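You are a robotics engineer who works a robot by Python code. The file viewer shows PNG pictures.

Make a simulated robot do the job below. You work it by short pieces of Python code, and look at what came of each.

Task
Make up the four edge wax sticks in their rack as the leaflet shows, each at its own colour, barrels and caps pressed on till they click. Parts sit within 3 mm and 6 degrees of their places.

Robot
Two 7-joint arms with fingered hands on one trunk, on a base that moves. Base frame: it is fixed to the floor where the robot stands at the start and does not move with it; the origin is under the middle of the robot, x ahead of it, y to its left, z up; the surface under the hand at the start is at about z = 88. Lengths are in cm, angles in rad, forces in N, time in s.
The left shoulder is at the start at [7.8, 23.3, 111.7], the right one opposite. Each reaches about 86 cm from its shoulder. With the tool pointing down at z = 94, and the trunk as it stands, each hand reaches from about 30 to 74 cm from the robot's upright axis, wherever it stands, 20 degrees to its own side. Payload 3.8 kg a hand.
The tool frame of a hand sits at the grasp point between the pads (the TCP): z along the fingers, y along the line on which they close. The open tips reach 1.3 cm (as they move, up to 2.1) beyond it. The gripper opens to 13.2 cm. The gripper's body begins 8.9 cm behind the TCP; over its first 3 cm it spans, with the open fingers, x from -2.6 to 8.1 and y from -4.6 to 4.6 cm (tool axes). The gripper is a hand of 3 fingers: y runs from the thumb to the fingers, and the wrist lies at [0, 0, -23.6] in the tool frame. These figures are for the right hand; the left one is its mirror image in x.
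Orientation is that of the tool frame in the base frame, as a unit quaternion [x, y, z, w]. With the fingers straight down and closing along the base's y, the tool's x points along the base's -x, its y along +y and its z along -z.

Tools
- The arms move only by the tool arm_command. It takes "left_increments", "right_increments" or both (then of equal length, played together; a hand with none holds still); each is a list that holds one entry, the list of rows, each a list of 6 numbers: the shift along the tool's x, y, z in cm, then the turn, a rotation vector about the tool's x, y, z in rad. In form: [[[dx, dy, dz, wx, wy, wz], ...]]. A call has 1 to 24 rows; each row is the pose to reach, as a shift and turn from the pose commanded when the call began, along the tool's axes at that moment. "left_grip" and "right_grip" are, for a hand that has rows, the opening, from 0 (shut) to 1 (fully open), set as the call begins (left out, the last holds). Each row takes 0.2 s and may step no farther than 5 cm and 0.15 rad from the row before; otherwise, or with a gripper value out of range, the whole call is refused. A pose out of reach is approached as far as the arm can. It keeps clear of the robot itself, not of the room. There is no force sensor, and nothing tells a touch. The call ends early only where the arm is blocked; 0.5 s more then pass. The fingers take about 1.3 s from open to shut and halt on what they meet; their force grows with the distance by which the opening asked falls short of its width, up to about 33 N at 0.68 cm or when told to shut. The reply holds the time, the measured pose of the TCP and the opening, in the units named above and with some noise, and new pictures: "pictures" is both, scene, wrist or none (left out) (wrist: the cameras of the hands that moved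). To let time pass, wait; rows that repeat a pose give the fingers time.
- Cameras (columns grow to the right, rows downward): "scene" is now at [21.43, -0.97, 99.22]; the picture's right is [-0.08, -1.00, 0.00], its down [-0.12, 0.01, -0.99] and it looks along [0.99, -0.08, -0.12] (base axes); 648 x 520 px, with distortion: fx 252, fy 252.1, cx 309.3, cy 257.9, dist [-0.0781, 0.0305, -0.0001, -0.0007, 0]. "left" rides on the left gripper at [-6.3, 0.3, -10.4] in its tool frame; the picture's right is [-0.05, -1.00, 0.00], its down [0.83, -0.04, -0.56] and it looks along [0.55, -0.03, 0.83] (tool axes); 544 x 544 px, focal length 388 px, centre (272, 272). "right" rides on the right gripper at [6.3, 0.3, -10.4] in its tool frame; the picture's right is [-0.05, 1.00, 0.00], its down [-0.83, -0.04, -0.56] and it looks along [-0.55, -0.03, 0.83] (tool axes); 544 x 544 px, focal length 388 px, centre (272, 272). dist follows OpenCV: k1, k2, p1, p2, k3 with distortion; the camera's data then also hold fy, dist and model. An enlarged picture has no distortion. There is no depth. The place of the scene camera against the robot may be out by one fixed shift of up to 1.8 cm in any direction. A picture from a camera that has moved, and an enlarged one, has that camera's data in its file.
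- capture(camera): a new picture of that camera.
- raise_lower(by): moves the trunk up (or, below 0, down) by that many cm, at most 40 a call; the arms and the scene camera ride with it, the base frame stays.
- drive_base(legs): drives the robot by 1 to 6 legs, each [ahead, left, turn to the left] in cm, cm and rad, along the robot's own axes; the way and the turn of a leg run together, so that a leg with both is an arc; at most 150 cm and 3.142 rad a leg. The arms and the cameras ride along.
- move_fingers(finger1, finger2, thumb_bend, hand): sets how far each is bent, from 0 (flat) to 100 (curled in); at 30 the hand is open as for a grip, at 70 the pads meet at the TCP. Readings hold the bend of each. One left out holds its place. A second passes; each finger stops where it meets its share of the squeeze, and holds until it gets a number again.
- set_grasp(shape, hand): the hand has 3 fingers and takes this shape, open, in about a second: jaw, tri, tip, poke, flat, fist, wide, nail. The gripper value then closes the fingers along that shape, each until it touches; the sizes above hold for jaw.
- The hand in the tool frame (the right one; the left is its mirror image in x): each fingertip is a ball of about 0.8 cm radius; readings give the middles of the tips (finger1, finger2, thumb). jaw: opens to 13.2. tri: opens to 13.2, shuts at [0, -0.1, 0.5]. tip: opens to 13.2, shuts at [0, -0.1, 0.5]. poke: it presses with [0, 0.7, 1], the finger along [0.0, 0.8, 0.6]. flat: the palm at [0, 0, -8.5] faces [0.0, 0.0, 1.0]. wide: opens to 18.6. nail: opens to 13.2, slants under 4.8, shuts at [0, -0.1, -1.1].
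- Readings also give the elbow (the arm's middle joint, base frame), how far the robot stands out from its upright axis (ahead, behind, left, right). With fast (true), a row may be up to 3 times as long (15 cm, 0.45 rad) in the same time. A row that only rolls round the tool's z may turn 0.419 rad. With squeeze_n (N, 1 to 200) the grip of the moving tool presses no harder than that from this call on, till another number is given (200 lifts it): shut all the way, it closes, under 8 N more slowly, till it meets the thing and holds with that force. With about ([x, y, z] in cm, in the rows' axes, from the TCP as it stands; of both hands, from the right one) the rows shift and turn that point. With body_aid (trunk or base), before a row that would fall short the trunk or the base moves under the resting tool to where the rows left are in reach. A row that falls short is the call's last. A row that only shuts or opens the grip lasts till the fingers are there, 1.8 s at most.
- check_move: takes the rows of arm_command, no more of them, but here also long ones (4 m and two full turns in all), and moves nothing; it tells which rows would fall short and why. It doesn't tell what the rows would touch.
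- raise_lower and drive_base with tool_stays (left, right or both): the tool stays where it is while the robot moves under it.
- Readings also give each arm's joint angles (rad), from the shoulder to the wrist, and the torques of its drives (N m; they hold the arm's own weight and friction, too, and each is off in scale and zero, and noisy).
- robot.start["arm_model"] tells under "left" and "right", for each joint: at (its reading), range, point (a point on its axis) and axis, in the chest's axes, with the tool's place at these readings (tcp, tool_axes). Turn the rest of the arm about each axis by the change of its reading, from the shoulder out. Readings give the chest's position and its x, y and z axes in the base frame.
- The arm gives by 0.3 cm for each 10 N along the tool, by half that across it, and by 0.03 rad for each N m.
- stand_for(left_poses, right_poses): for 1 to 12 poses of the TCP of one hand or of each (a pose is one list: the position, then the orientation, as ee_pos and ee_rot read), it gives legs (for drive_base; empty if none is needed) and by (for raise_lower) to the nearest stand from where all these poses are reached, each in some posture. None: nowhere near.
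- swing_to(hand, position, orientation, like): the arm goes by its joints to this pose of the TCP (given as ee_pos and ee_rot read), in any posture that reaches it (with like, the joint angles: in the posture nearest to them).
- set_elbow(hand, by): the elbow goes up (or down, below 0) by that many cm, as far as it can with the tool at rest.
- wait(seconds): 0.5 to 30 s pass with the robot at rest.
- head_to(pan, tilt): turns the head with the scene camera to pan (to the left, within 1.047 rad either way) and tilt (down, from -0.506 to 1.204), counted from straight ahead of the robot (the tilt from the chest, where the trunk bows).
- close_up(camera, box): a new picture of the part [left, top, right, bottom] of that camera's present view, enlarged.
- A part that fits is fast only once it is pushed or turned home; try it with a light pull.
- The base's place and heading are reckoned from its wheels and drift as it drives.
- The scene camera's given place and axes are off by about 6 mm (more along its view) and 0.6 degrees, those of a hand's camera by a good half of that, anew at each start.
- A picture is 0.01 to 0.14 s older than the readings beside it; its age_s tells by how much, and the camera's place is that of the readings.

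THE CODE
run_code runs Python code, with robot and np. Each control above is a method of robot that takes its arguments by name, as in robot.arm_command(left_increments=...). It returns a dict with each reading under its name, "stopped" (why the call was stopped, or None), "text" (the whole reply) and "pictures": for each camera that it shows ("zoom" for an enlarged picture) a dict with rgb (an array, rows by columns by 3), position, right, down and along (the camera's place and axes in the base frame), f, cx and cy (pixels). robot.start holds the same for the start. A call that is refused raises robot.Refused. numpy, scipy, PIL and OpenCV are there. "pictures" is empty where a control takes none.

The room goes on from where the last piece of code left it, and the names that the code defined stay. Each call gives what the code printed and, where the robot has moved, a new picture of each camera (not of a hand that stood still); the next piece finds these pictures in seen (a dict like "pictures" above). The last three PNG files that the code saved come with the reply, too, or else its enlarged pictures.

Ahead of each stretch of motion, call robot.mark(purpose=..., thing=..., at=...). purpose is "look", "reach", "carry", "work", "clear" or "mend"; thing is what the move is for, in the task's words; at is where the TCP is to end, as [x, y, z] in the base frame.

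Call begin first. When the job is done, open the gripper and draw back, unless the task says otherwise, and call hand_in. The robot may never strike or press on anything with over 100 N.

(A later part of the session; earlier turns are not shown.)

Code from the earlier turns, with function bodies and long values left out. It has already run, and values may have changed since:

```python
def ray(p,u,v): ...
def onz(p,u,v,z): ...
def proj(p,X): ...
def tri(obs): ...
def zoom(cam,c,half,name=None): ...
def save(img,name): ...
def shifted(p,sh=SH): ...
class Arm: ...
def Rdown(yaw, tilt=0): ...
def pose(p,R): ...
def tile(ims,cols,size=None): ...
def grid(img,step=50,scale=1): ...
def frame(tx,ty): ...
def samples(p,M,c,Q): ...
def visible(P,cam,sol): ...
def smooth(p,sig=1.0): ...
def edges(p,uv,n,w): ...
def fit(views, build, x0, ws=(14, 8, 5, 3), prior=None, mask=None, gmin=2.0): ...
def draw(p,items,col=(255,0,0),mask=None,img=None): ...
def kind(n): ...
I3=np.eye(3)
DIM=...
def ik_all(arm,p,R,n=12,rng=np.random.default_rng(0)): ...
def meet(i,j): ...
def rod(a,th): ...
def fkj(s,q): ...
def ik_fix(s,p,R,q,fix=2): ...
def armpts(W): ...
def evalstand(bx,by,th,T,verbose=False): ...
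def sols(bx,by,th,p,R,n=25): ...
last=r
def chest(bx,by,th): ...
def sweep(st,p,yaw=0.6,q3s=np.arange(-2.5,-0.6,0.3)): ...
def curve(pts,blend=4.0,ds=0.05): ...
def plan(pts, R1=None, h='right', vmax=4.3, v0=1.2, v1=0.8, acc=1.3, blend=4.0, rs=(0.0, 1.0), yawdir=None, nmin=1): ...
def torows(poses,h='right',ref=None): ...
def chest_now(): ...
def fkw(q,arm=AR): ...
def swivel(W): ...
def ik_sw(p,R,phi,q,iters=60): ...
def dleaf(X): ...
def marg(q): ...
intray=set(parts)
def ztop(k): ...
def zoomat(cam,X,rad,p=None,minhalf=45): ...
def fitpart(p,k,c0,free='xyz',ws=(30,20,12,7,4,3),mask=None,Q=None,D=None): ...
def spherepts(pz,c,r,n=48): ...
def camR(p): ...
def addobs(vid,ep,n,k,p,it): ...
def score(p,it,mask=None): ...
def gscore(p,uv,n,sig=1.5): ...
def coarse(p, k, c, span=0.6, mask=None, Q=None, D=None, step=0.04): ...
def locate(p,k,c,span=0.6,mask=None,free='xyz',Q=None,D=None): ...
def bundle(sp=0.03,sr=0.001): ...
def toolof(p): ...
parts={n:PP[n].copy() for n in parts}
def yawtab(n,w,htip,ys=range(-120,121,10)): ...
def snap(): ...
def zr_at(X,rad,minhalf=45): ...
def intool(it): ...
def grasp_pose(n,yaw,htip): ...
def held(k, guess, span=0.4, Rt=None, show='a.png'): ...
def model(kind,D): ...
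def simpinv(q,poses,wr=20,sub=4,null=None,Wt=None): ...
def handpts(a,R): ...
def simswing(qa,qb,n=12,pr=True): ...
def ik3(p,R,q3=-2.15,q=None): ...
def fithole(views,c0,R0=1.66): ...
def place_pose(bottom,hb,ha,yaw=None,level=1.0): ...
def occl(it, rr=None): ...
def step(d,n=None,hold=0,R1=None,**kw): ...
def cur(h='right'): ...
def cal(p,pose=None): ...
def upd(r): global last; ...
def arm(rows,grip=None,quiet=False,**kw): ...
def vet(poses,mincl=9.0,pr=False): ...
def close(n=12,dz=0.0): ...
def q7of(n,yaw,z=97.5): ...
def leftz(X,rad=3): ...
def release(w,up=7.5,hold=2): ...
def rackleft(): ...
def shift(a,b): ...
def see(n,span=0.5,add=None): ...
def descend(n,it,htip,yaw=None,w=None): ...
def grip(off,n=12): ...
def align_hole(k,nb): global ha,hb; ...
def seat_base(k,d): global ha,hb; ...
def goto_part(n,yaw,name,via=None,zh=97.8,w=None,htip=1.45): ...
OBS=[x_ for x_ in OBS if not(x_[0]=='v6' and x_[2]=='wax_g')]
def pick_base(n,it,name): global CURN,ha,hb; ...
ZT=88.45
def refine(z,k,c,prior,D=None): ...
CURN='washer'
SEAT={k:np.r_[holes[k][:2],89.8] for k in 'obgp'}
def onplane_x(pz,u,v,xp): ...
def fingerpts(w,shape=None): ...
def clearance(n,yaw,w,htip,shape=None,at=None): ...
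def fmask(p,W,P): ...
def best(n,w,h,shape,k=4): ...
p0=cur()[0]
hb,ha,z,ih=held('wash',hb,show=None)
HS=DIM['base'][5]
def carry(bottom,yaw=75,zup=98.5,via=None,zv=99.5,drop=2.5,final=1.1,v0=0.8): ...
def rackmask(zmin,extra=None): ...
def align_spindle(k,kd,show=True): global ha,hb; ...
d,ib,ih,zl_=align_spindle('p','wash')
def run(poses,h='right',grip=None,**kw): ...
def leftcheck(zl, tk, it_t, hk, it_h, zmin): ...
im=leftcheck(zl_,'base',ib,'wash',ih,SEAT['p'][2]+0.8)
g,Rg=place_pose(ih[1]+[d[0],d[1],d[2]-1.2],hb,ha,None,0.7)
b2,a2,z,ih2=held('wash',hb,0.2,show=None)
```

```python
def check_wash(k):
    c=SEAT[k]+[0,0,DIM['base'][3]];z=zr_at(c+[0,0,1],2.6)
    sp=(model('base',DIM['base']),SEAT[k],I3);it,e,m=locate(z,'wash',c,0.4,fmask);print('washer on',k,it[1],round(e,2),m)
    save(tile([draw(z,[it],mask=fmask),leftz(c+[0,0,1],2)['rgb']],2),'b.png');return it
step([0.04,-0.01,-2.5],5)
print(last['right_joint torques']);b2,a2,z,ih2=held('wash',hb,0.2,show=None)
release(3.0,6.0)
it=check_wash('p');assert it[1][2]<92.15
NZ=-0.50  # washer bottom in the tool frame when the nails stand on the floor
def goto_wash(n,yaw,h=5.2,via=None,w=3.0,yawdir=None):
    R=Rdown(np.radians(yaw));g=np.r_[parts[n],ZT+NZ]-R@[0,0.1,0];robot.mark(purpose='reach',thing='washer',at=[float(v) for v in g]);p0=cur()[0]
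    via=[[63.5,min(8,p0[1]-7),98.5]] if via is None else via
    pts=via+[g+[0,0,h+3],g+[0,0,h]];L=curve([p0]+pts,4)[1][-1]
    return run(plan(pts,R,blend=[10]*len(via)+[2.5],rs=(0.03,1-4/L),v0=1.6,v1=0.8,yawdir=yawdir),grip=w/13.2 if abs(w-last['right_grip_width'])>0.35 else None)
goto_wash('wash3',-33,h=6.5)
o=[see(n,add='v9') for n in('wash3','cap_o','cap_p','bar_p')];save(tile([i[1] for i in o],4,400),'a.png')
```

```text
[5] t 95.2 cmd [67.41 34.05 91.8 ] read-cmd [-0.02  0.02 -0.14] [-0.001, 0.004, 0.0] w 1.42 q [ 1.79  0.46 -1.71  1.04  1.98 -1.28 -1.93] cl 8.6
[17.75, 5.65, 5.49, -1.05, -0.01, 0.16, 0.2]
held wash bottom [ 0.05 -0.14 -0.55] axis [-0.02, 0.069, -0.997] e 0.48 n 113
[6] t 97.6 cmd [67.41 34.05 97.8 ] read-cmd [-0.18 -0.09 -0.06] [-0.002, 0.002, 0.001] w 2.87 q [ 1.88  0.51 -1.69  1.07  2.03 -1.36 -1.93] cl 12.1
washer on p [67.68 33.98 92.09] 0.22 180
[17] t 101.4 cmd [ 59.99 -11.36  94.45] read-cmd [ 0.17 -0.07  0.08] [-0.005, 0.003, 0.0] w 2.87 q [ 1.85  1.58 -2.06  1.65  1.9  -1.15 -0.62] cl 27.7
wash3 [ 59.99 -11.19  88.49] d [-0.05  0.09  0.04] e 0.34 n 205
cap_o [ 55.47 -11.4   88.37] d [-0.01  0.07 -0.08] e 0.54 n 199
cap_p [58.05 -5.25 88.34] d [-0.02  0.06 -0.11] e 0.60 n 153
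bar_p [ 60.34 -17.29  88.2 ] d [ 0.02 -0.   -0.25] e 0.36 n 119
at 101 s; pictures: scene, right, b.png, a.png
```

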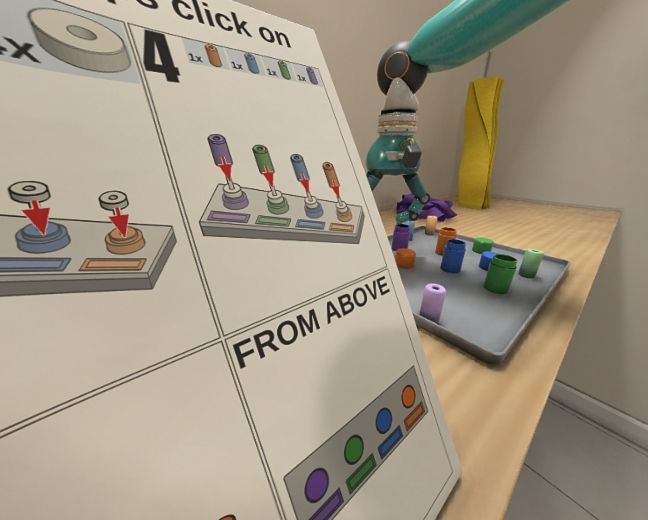

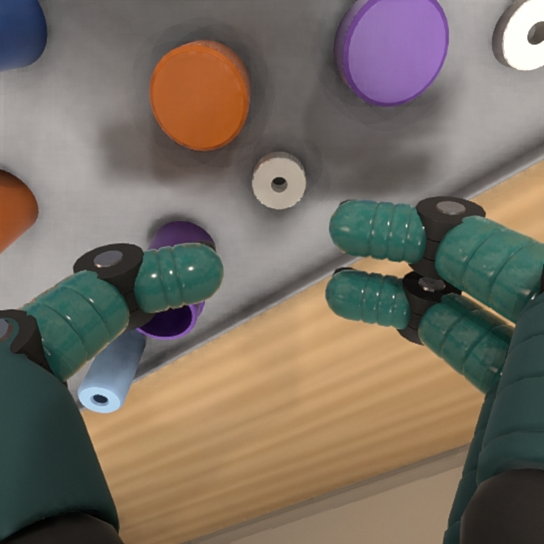

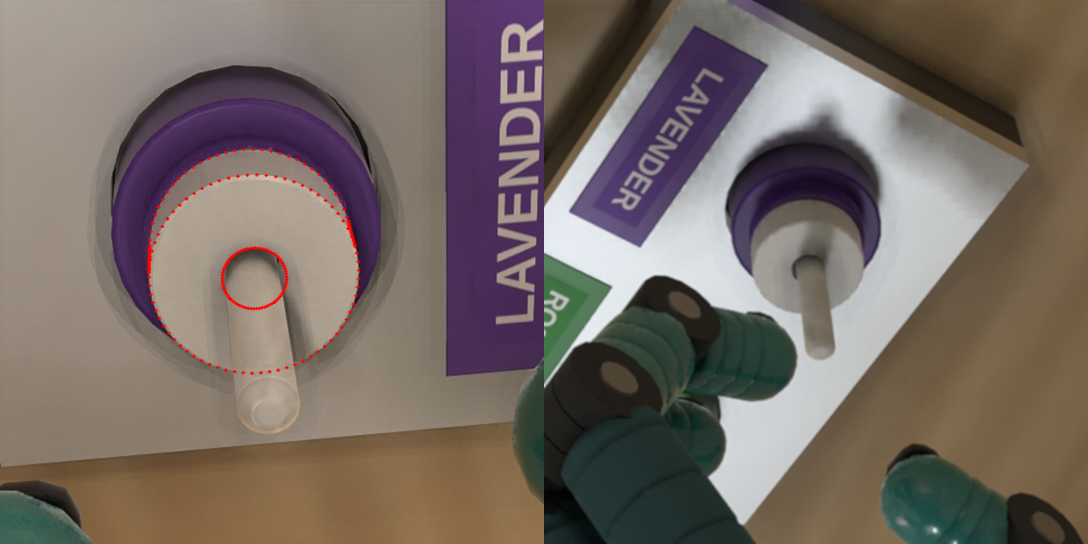

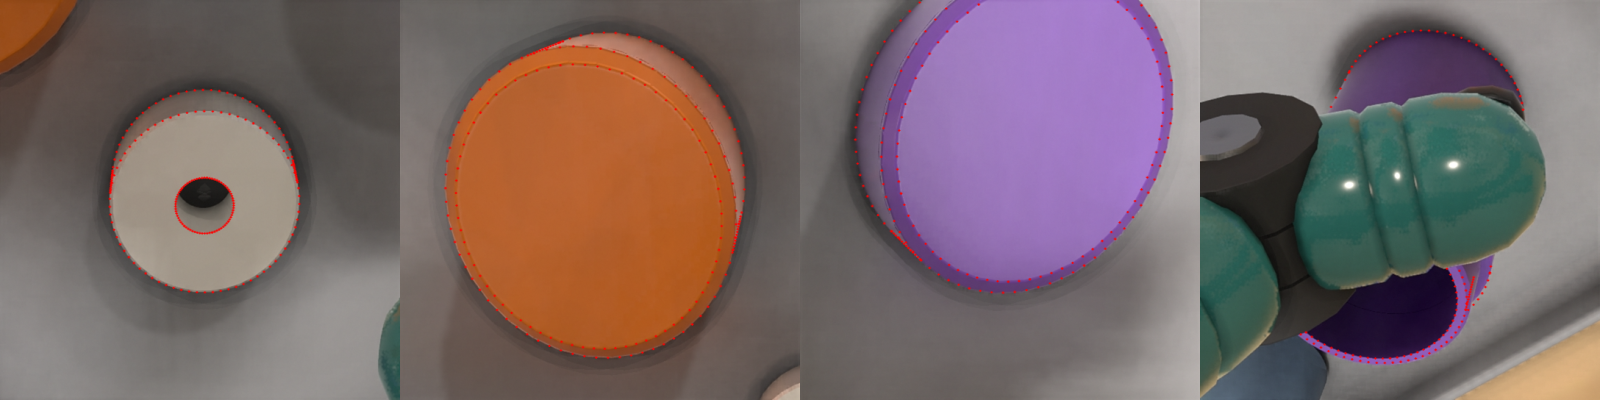

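```python
def pick_wash(n,it,yoff=0.1,two=False):
    global hb,ha,CURN
    R=cur()[1];c=it[1].copy();g=c+[0,0,NZ-0.05]-R@[0,yoff,0];p0=cur()[0]
    if two:
        run(plan([g+[0,0,3.5],g+[0,0,1.4]],R,vmax=2.0,v0=0.8,v1=0.5,acc=0.6,blend=1.5))
        z=zr_at(c+[0,0,0.4],2);i2,e,m=locate(z,'wash',c,0.4,fmask);c=i2[1];g=c+[0,0,NZ-0.05]-R@[0,yoff,0];print('at 1.4 cm',intool(i2)[0]);step(g-cur()[0],4)
    else: run(plan([g+[0,0,(p0[2]-g[2])*0.65],g],R,vmax=2.0,v0=0.8,v1=0.3,acc=0.5,blend=1.5))
    z=zr_at(c+[0,0,0.4],2);i2,e,m=locate(z,'wash',c,0.4,fmask);b=intool(i2)[0];print('in tool',b,round(e,2),m,last['right_fingertips'],last['right_joint torques']);im0=draw(z,[i2],mask=fmask)
    assert abs(b[0])<0.35 and abs(b[1]-yoff)<0.3 and abs(b[2]-NZ)<0.3
    d=[b[0] if abs(b[0])>0.1 else 0,0,max(0,b[2]+0.45)*1.0+0.08 if b[2]>-0.43 else 0]
    if any(d):arm([[float(v) for v in d]+[0,0,0]]*2)
    arm([[0,0,0,0,0,0]]*4,0.0,squeeze_n=9);print(last['right_fingertips'])
    hb,ha,z,ih=held('wash',[0,0,-0.53],0.35,show=None);im1=draw(z,[ih],mask=fmask)
    assert 1.2<last['right_grip_width']<1.9
    CURN='washer';robot.mark(purpose='carry',thing='washer',at=[float(v) for v in cur()[0]+[0,0,3]])
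    run(plan([cur()[0]+[0,0,3]],vmax=0.9,v0=0.5,v1=0.9,acc=0.3))
    hb,ha,z,ih=held('wash',hb,0.25,show=None);save(tile([im0,im1,draw(z,[ih],mask=fmask)],3),'b.png')
    assert 1.2<last['right_grip_width']<1.9 and abs(ha[2])>0.985
    intray.discard(n)
pick_wash('wash3',o[0][0])
carry(SEAT['g']+[0,0,HS+0.6],yaw=-105,final=4.3)
d,ib,ih,zl_=align_spindle('g','wash')
```

```text
[7] t 103.2 cmd [ 59.94 -11.27  87.94] read-cmd [ 0.07 -0.    0.14] [-0.004, 0.003, 0.001] w 2.91 q [ 1.77  1.51 -2.13  1.64  1.89 -0.97 -0.61] cl 27.3
in tool [ 0.02  0.01 -0.44] 0.42 195 [[1.19, 2.24, -1.11], [-1.23, 2.15, -1.05], [-0.02, -2.37, -1.29]] [9.34, 2.64, 5.44, -0.59, 0.0, 0.28, 0.06]
[4] t 104.8 cmd [ 59.94 -11.27  87.94] read-cmd [ 0.05 -0.02  0.15] [-0.004, 0.003, 0.001] w 1.51 q [ 1.77  1.51 -2.13  1.64  1.89 -0.97 -0.61] cl 27.3
[[1.18, 1.51, -1.1], [-1.24, 1.47, -1.13], [0.05, -1.64, -1.32]]
held wash bottom [ 0.05 -0.01 -0.52] axis [-0.015, 0.061, -0.998] e 0.32 n 112
[4] t 106.0 cmd [ 59.94 -11.27  90.94] read-cmd [0.14 0.   0.16] [-0.004, 0.003, 0.002] w 1.51 q [ 1.82  1.56 -2.1   1.66  1.88 -1.06 -0.61] cl 27.2
held wash bottom [ 0.06 -0.01 -0.55] axis [-0.02, 0.067, -0.998] e 0.23 n 130
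[15] t 109.5 cmd [65.94 27.72 95.98] read-cmd [ 0.22 -0.01 -0.21] [0.002, 0.002, 0.005] w 1.49 q [ 2.05  0.64 -2.03  1.42  2.08 -1.07  1.3 ] cl 14.2
held wash bottom [ 0.04 -0.01 -0.51] axis [-0.021, 0.056, -0.998] e 0.28 n 134
base [65.7  27.82 89.94] 0.51 236
held [65.91 27.77 96.49] [-0.011, 0.002, 1.0] delta to tip [-0.21  0.05 -0.43]
at 109 s; pictures: scene, right, b.png, a.png
```

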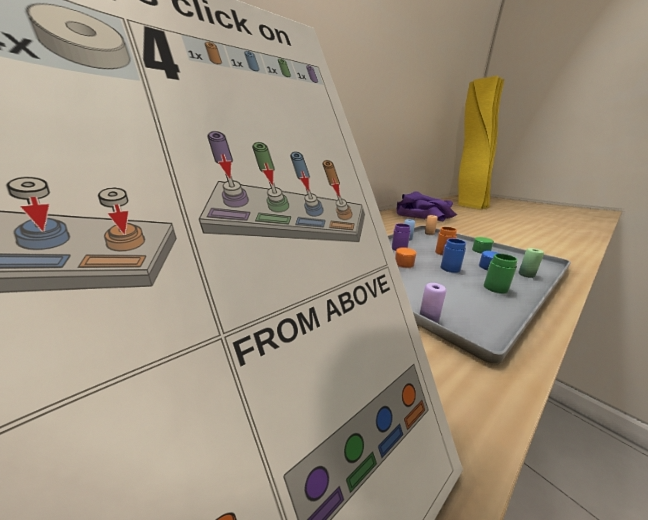

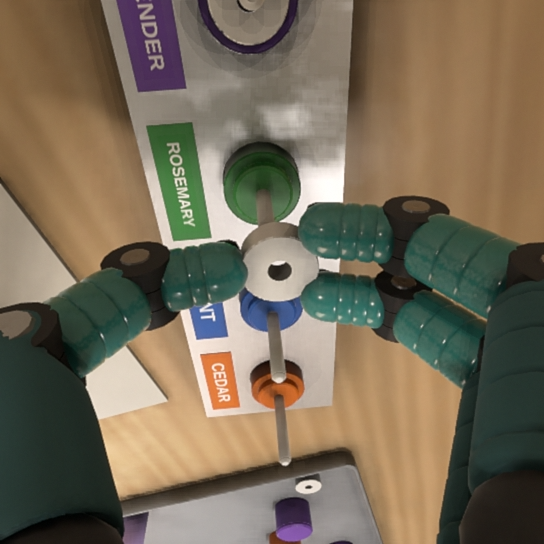

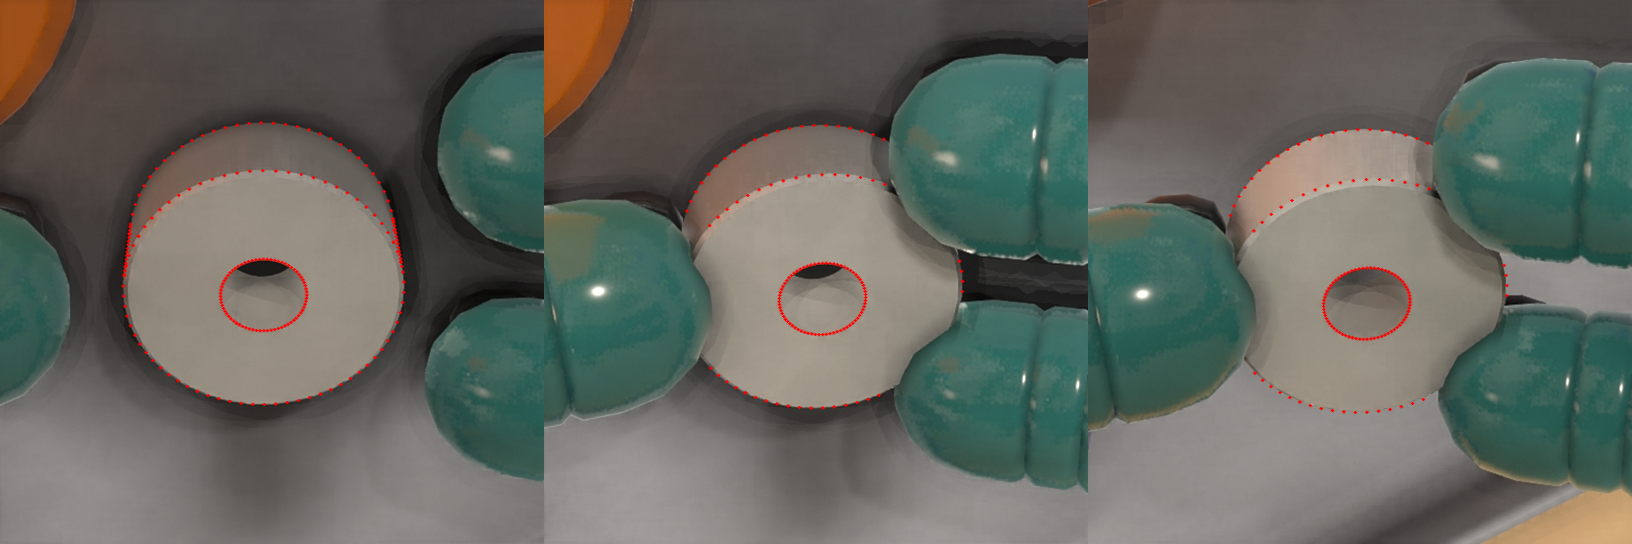

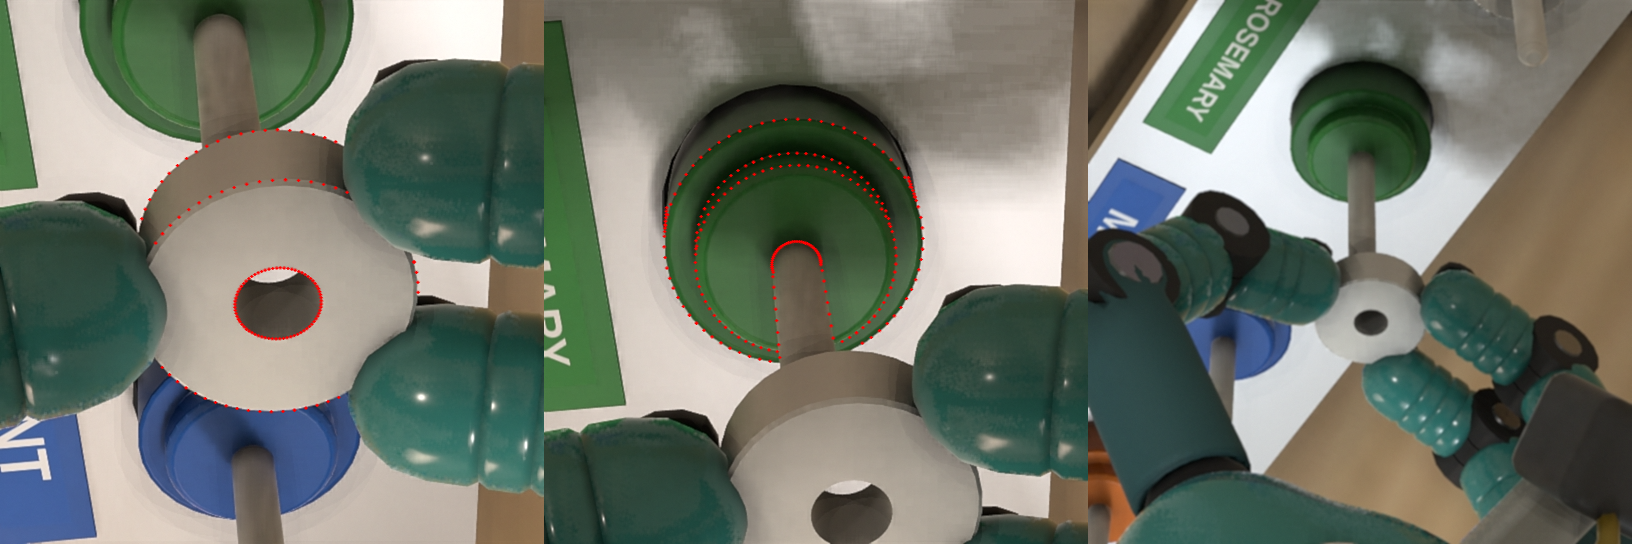

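```python
def converge(alignf,d,gap=0.2,tol=0.09,maxn=2):
    out=None
    for i in range(maxn):
        if np.hypot(*d[:2])<=tol:break
        step([d[0],d[1],min(0,d[2]+gap)],2);out=alignf();d=out[0]
    return d
def thread_wash(k,d):
    global hb,ha
    d=converge(lambda:align_spindle(k,'wash'),d);assert np.hypot(*d[:2])<0.13
    step([d[0],d[1],d[2]-1.2],5)
    b2,a2,z,ih2=held('wash',hb,0.2,show=None);save(tile([z['rgb'],leftz(SEAT[k]+[0,0,5],2)['rgb']],2),'c.png')
    assert np.linalg.norm(b2-hb)<0.12 and np.linalg.norm(a2-ha)<0.04,'washer shifted'
    step([0,0,-2.45],4)
    b2,a2,z,ih2=held('wash',hb,0.2,show=None)
    release(3.0,6.0)
    it=check_wash(k);assert it[1][2]<92.25
thread_wash('g',d)
goto_wash('wash2',-120,h=6.5)
o=[see(n,add='v10') for n in('wash2','bar_o','wax_b')];save(tile([i[1] for i in o],3,400),'a.png')
```

```text
[2] t 110.2 cmd [65.73 27.76 95.75] read-cmd [ 0.2   0.03 -0.06] [0.003, 0.001, 0.004] w 1.49 q [ 2.05  0.64 -2.03  1.43  2.07 -1.07  1.31] cl 14.1
held wash bottom [ 0.04 -0.01 -0.51] axis [-0.02, 0.054, -0.998] e 0.30 n 134
base [65.7  27.83 89.8 ] 0.51 234
held [65.7  27.82 96.26] [-0.012, 0.003, 1.0] delta to tip [ 0.    0.01 -0.33]
[5] t 111.5 cmd [65.73 27.77 94.21] read-cmd [ 0.14  0.02 -0.03] [0.003, 0.001, 0.005] w 1.49 q [ 2.03  0.64 -2.04  1.44  2.05 -1.04  1.32] cl 13.2
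held wash bottom [ 0.04 -0.01 -0.51] axis [-0.02, 0.061, -0.998] e 0.33 n 130
[4] t 112.8 cmd [65.73 27.77 91.76] read-cmd [0.09 0.04 0.08] [0.003, 0.001, 0.005] w 1.5 q [ 1.99  0.61 -2.04  1.43  2.02 -1.01  1.34] cl 12.0
held wash bottom [ 0.05 -0.03 -0.53] axis [-0.017, 0.044, -0.999] e 0.38 n 106
[6] t 115.3 cmd [65.73 27.77 97.76] read-cmd [-0.01 -0.04 -0.12] [0.003, 0.002, 0.005] w 2.94 q [ 2.08  0.67 -2.01  1.45  2.09 -1.1   1.31] cl 15.0
washer on g [65.81 27.95 92.09] 0.23 187
[17] t 119.0 cmd [ 54.43 -27.55  94.45] read-cmd [ 0.31 -0.19  0.2 ] [-0.004, 0.001, 0.002] w 2.94 q [ 1.78  1.79 -2.11  1.41  1.97 -1.18  0.41] cl 31.1
wash2 [ 54.47 -27.39  88.45] d [-0.05  0.21 -0.  ] e 0.33 n 206
bar_o [ 53.37 -22.13  88.25] d [-0.05  0.16 -0.2 ] e 0.60 n 264
wax_b [ 61.89 -23.44  91.82] d [-1.02  0.74  3.37] e 0.26 n 19
at 119 s; pictures: scene, right, c.png, b.png, a.png
```

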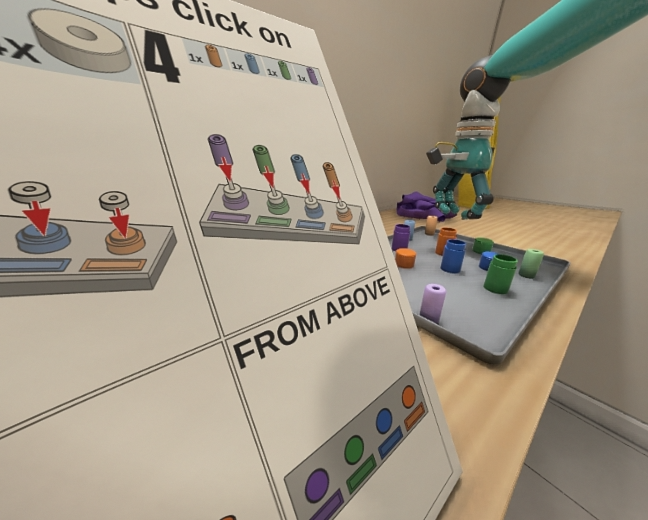

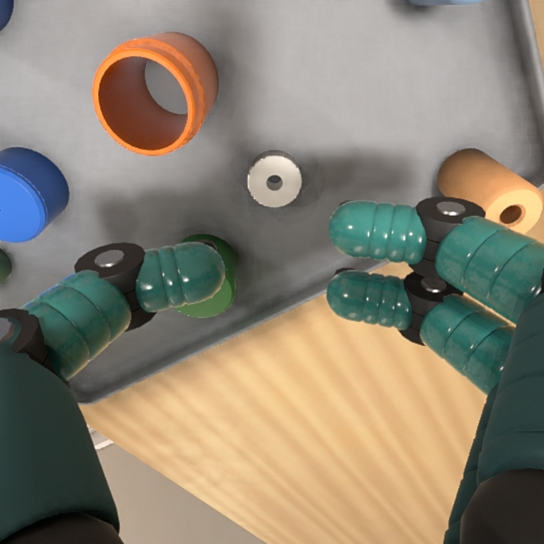

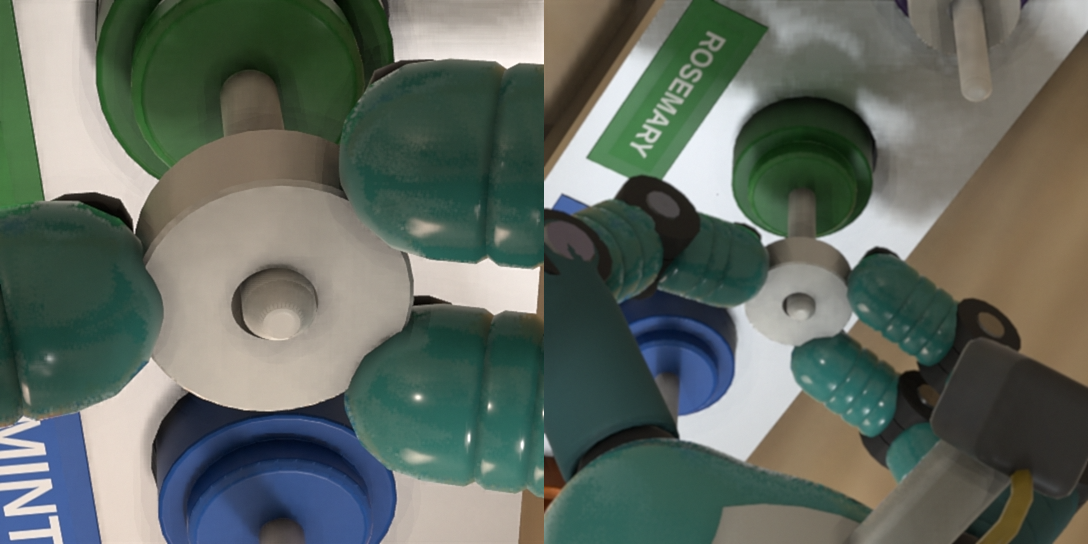

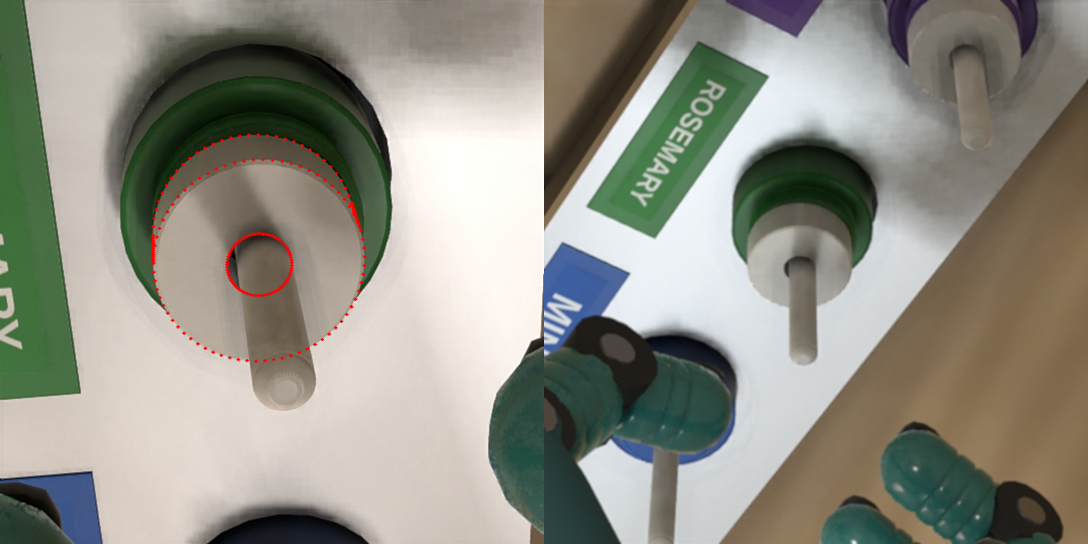

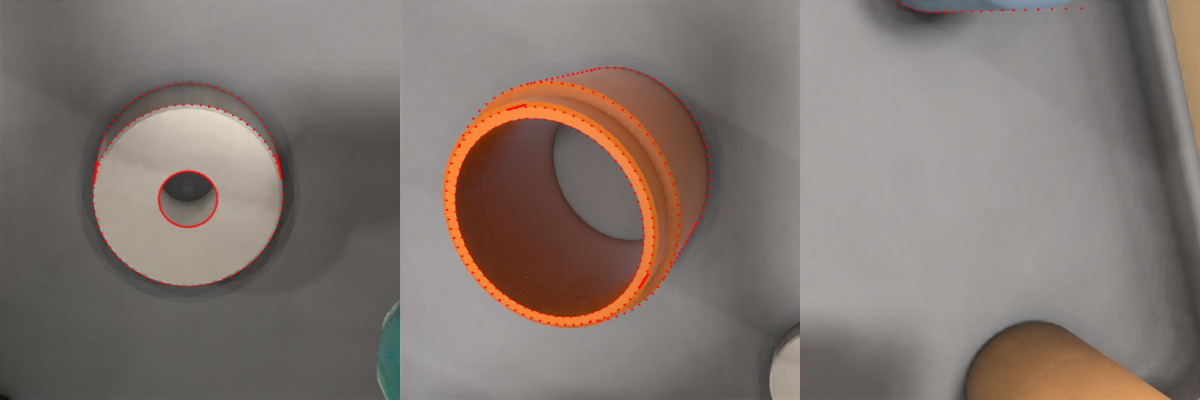

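```python
OBS=[x_ for x_ in OBS if not(x_[0]=='v10' and x_[2]=='wax_b')]
zbar10=zr_at(np.r_[parts['bar_o'],91],2.8)
pick_wash('wash2',o[0][0],yoff=0.05)
carry(SEAT['b']+[-0.19,0.02,HS+0.65],yaw=-105,final=4.3)
d,ib,ih,zl_=align_spindle('b','wash')
assert np.hypot(*d[:2])<0.4
thread_wash('b',d)
```

```text
[7] t 120.7 cmd [ 54.42 -27.36  87.9 ] read-cmd [ 0.34 -0.05  0.2 ] [-0.006, 0.001, 0.001] w 2.97 q [ 1.61  1.7  -2.13  1.38  2.05 -0.99  0.39] cl 31.0
in tool [-0.14  0.   -0.47] 0.38 204 [[1.21, 2.37, -1.08], [-1.17, 2.3, -1.09], [0.02, -2.46, -1.14]] [7.52, 3.03, 5.48, -1.41, 0.08, 0.08, 0.09]
[2] t 121.2 cmd [ 54.35 -27.48  87.9 ] read-cmd [ 0.38 -0.05  0.16] [-0.005, 0.001, 0.002] w 2.97 q [ 1.61  1.71 -2.13  1.38  2.05 -0.99  0.39] cl 31.0
[4] t 122.9 cmd [ 54.35 -27.48  87.9 ] read-cmd [ 0.37 -0.06  0.15] [-0.005, 0.001, 0.002] w 1.6 q [ 1.61  1.71 -2.13  1.38  2.05 -0.99  0.39] cl 31.0
[[1.25, 1.53, -1.17], [-1.17, 1.55, -1.06], [-0.03, -1.78, -1.28]]
held wash bottom [ 0.05 -0.01 -0.53] axis [-0.03, 0.049, -0.998] e 0.42 n 135
[4] t 124.1 cmd [ 54.35 -27.48  90.9 ] read-cmd [0.41 0.03 0.25] [-0.006, 0.0, 0.001] w 1.46 q [ 1.67  1.75 -2.09  1.4   2.   -1.08  0.41] cl 31.1
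held wash bottom [ 0.03 -0.02 -0.5 ] axis [-0.012, 0.058, -0.998] e 0.29 n 128
[17] t 127.8 cmd [64.19 21.56 96.08] read-cmd [0.24 0.06 0.11] [0.004, 0.001, 0.002] w 1.42 q [ 1.92  0.89 -1.82  1.62  1.85 -1.18  1.37] cl 12.8
held wash bottom [ 0.03  0.01 -0.46] axis [-0.011, 0.043, -0.999] e 0.26 n 129
base [64.19 21.61 89.63] 0.48 236
held [64.19 21.6  96.54] [-0.014, 0.005, 1.0] delta to tip [-0.    0.02 -0.78]
[5] t 129.1 cmd [64.19 21.58 94.09] read-cmd [0.13 0.05 0.15] [-0.003, -0.003, 0.001] w 1.42 q [ 1.9   0.87 -1.86  1.62  1.83 -1.14  1.38] cl 11.8
held wash bottom [ 0.03  0.01 -0.46] axis [-0.016, 0.049, -0.999] e 0.25 n 110
[4] t 130.3 cmd [64.19 21.58 91.64] read-cmd [ 0.1  -0.13  0.04] [-0.003, -0.004, 0.002] w 1.42 q [ 1.86  0.85 -1.87  1.62  1.79 -1.1   1.4 ] cl 10.5
held wash bottom [ 0.04  0.01 -0.45] axis [-0.023, 0.047, -0.999] e 0.26 n 100
[6] t 132.8 cmd [64.19 21.58 97.64] read-cmd [ 0.05 -0.13  0.17] [-0.002, -0.003, 0.002] w 2.74 q [ 1.96  0.9  -1.83  1.63  1.88 -1.2   1.36] cl 13.7
washer on b [64.14 21.71 91.89] 0.27 187
at 133 s; pictures: scene, right, a.png, c.png, b.png
```

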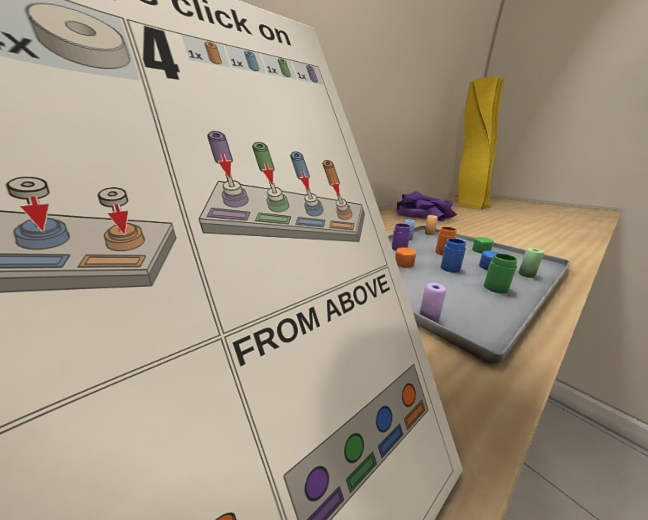

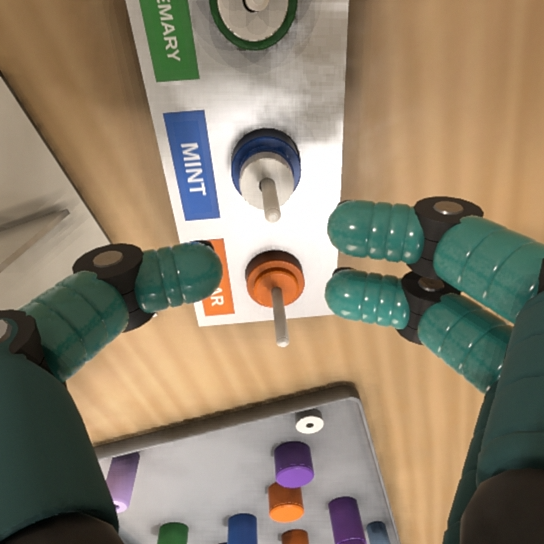

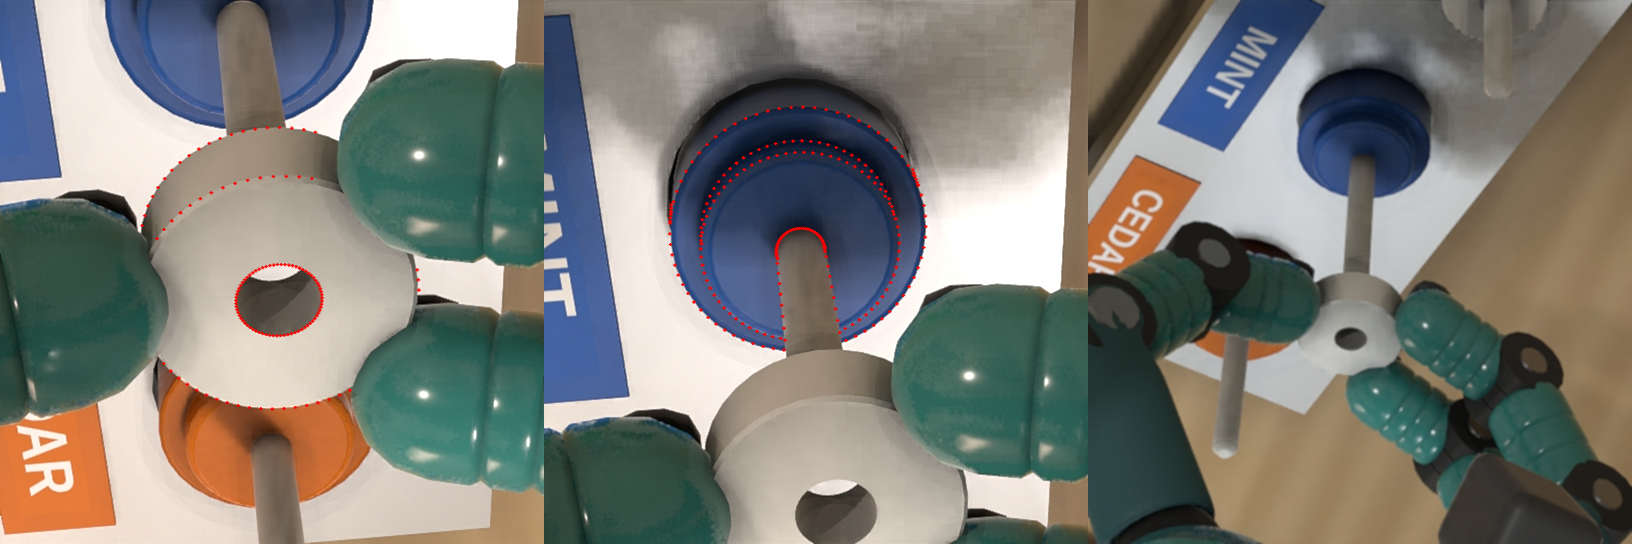

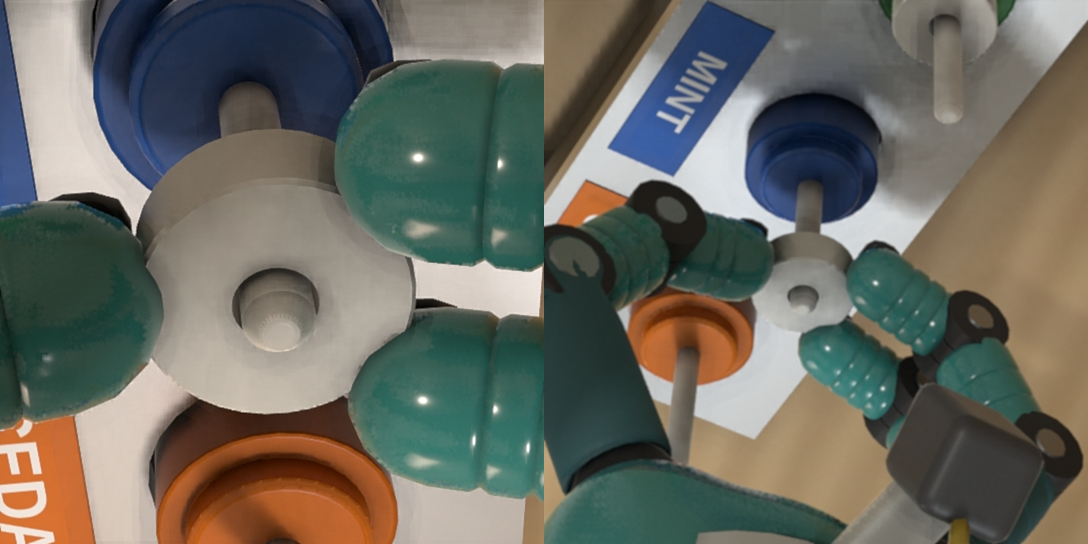

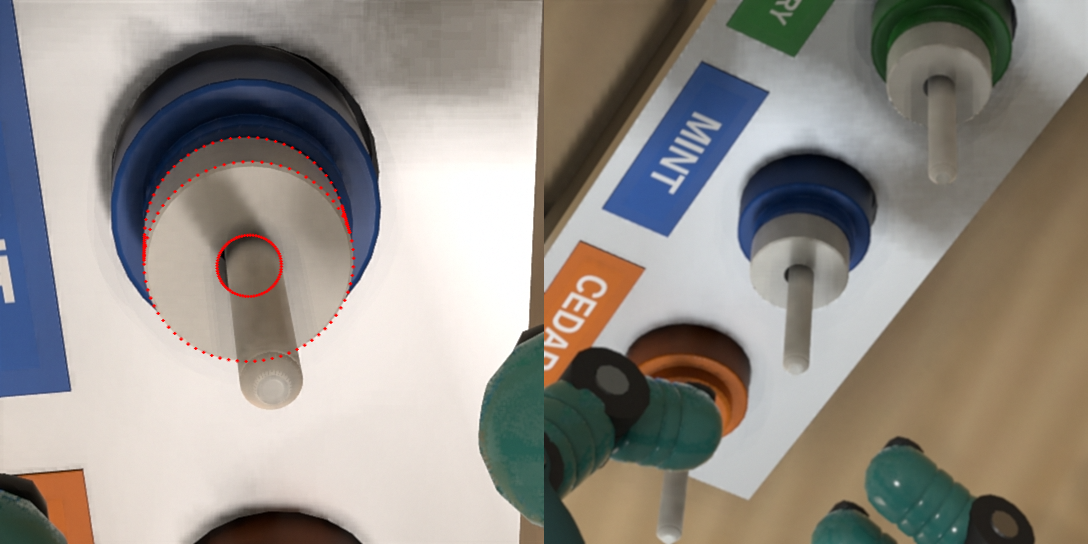

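```python
res=[]
for w in (2.7,3.0):
  for y in range(-125,-80,2):
    R=Rdown(np.radians(y))
    for yo in np.arange(0.1,0.6,0.05):
      for xo in (-0.15,0,0.15):
        at=parts['wash4']-(R@[xo,yo-0.12,0])[:2];c=clearance('wash4',np.radians(y),w,0.87,'nail',at)
        own=min(np.hypot(w/2+0.74-yo,1.2-abs(xo)),w/2+0.86+yo)-1.92
        res.append((min(c[0]+0.07,own),w,y,yo,xo,c[0],c[1],own))
res.sort(key=lambda x:-x[0])
for x_ in res[:10]:print([round(float(v),2) if not isinstance(v,str) else v for v in x_])
```

```text
[0.11, 2.7, -91.0, 0.45, 0.0, 0.04, 'rim', 0.11]
[0.08, 2.7, -89.0, 0.45, 0.0, 0.01, 'rim', 0.11]
[0.08, 2.7, -93.0, 0.45, 0.0, 0.01, 'rim', 0.11]
[0.07, 2.7, -91.0, 0.4, 0.0, 0.0, 'rim', 0.15]
[0.07, 3.0, -91.0, 0.55, 0.0, 0.0, 'rim', 0.15]
[0.07, 2.7, -95.0, 0.5, 0.0, 0.02, 'rim', 0.07]
[0.07, 2.7, -93.0, 0.5, 0.0, 0.05, 'rim', 0.07]
[0.07, 2.7, -91.0, 0.5, 0.0, 0.08, 'rim', 0.07]
[0.07, 2.7, -89.0, 0.5, 0.0, 0.05, 'rim', 0.07]
[0.07, 2.7, -87.0, 0.5, 0.0, 0.02, 'rim', 0.07]
at 133 s; pictures: none, as the robot has not moved
```

```python
R=Rdown(np.radians(-91));g=np.r_[parts['wash4'],ZT+NZ]-R@[0,0.45,0]+[-0.15,0.05,0]
robot.mark(purpose='reach',thing='washer',at=[float(v) for v in g])
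run(plan([[62,8,98],g+[0,0,7],g+[0,0,1.8]],R,blend=[5,3],rs=(0.05,0.7),v0=1.4,v1=0.5,vmax=3.5))
it4,im=see('wash4');print(intool(it4)[0],last['right_fingertips']);save(tile([im,leftz(it4[1]+[1,0,1],3)['rgb']],2),'a.png')
```

```text
[11] t 135.5 cmd [60.21 -0.75 89.75] read-cmd [0.23 0.02 0.25] [0.001, -0.0, 0.002] w 2.74 q [ 1.74  1.4  -1.94  1.78  1.77 -1.06  0.73] cl 18.1
wash4 [60.57 -0.74 88.43] d [-0.24  0.06 -0.02] e 0.41 n 199
[0.01 0.36 1.32] [[1.18, 2.35, -1.07], [-1.18, 2.28, -0.99], [-0.04, -2.42, -1.18]]
at 135 s; pictures: scene, right, a.png
```

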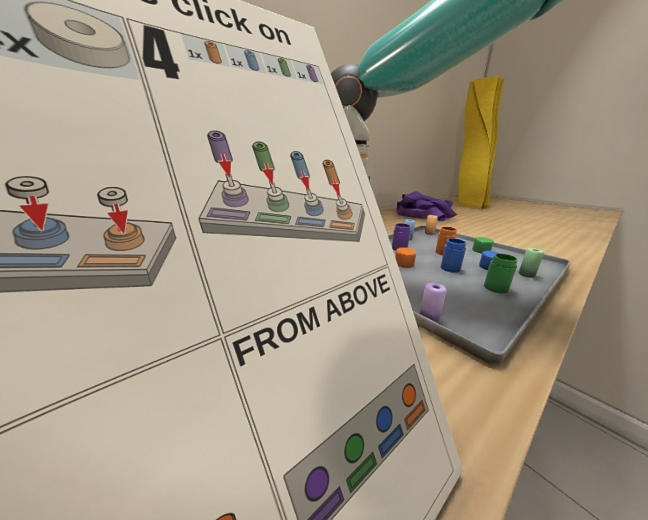

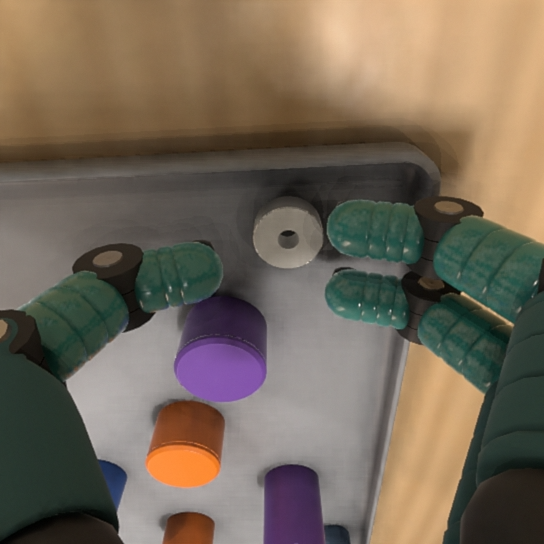

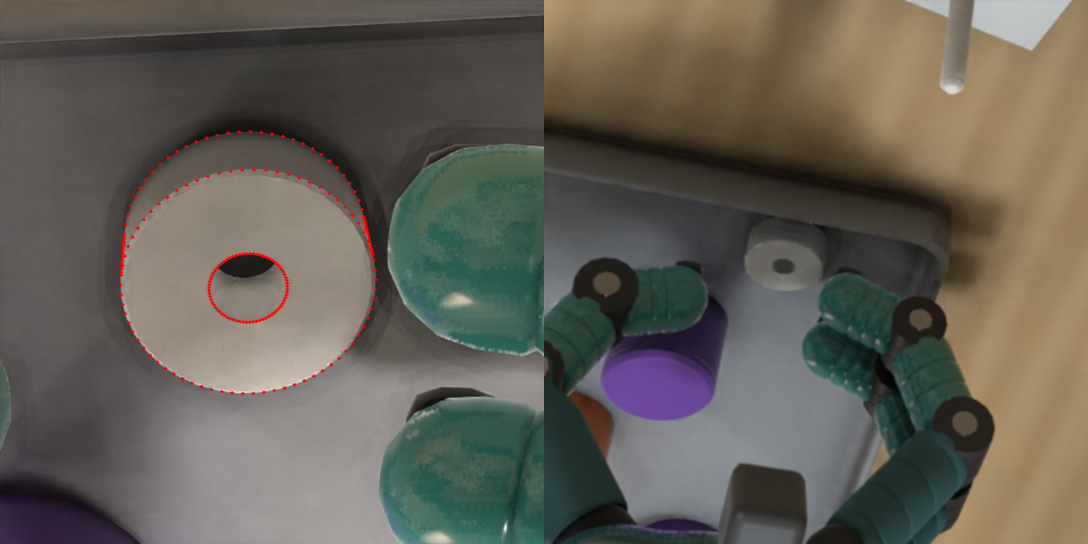

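```python
R=cur()[1];c=it4[1];g=c+[0,0,NZ-0.05]-R@[0,0.55,0];step(g-cur()[0],4)
z=zr_at(c+[0,0,0.4],2.5);i2,e,m=locate(z,'wash',c,0.4,fmask);b=intool(i2)[0];print('in tool',b,round(e,2),m,last['right_fingertips'],last['right_joint torques'])
save(tile([draw(z,[i2],mask=fmask),leftz(c+[1,0,1],3)['rgb']],2),'a.png')
assert b[2]<-0.4 and abs(b[0])<0.25
arm([[0,0,0,0,0,0]]*4,0.0,squeeze_n=9);print(last['right_fingertips'])
hb,ha,z,ih=held('wash',[0,0.2,-0.53],0.5,show=None);save(tile([draw(z,[ih],mask=fmask),leftz(c+[1,0,1],3)['rgb']],2),'b.png')
```

```text
[4] t 136.7 cmd [60.02 -0.73 87.88] read-cmd [0.22 0.03 0.2 ] [0.002, -0.002, 0.002] w 2.89 q [ 1.7   1.38 -1.95  1.78  1.75 -1.02  0.75] cl 18.2
in tool [ 0.06  0.55 -0.48] 0.35 187 [[1.21, 2.27, -1.13], [-1.26, 2.21, -1.11], [-0.04, -2.42, -1.18]] [10.36, 2.28, 6.09, -0.1, -0.14, 0.64, 0.16]
[4] t 138.0 cmd [60.02 -0.73 87.88] read-cmd [0.29 0.01 0.1 ] [0.0, -0.002, 0.004] w 1.61 q [ 1.7   1.38 -1.94  1.78  1.75 -1.02  0.74] cl 18.3
[[1.27, 1.48, -1.12], [-1.23, 1.53, -0.99], [0.0, -1.69, -1.29]]
held wash bottom [ 0.09 -0.04 -0.58] axis [-0.017, 0.064, -0.998] e 0.37 n 133
at 138 s; pictures: scene, right, a.png, b.png
```

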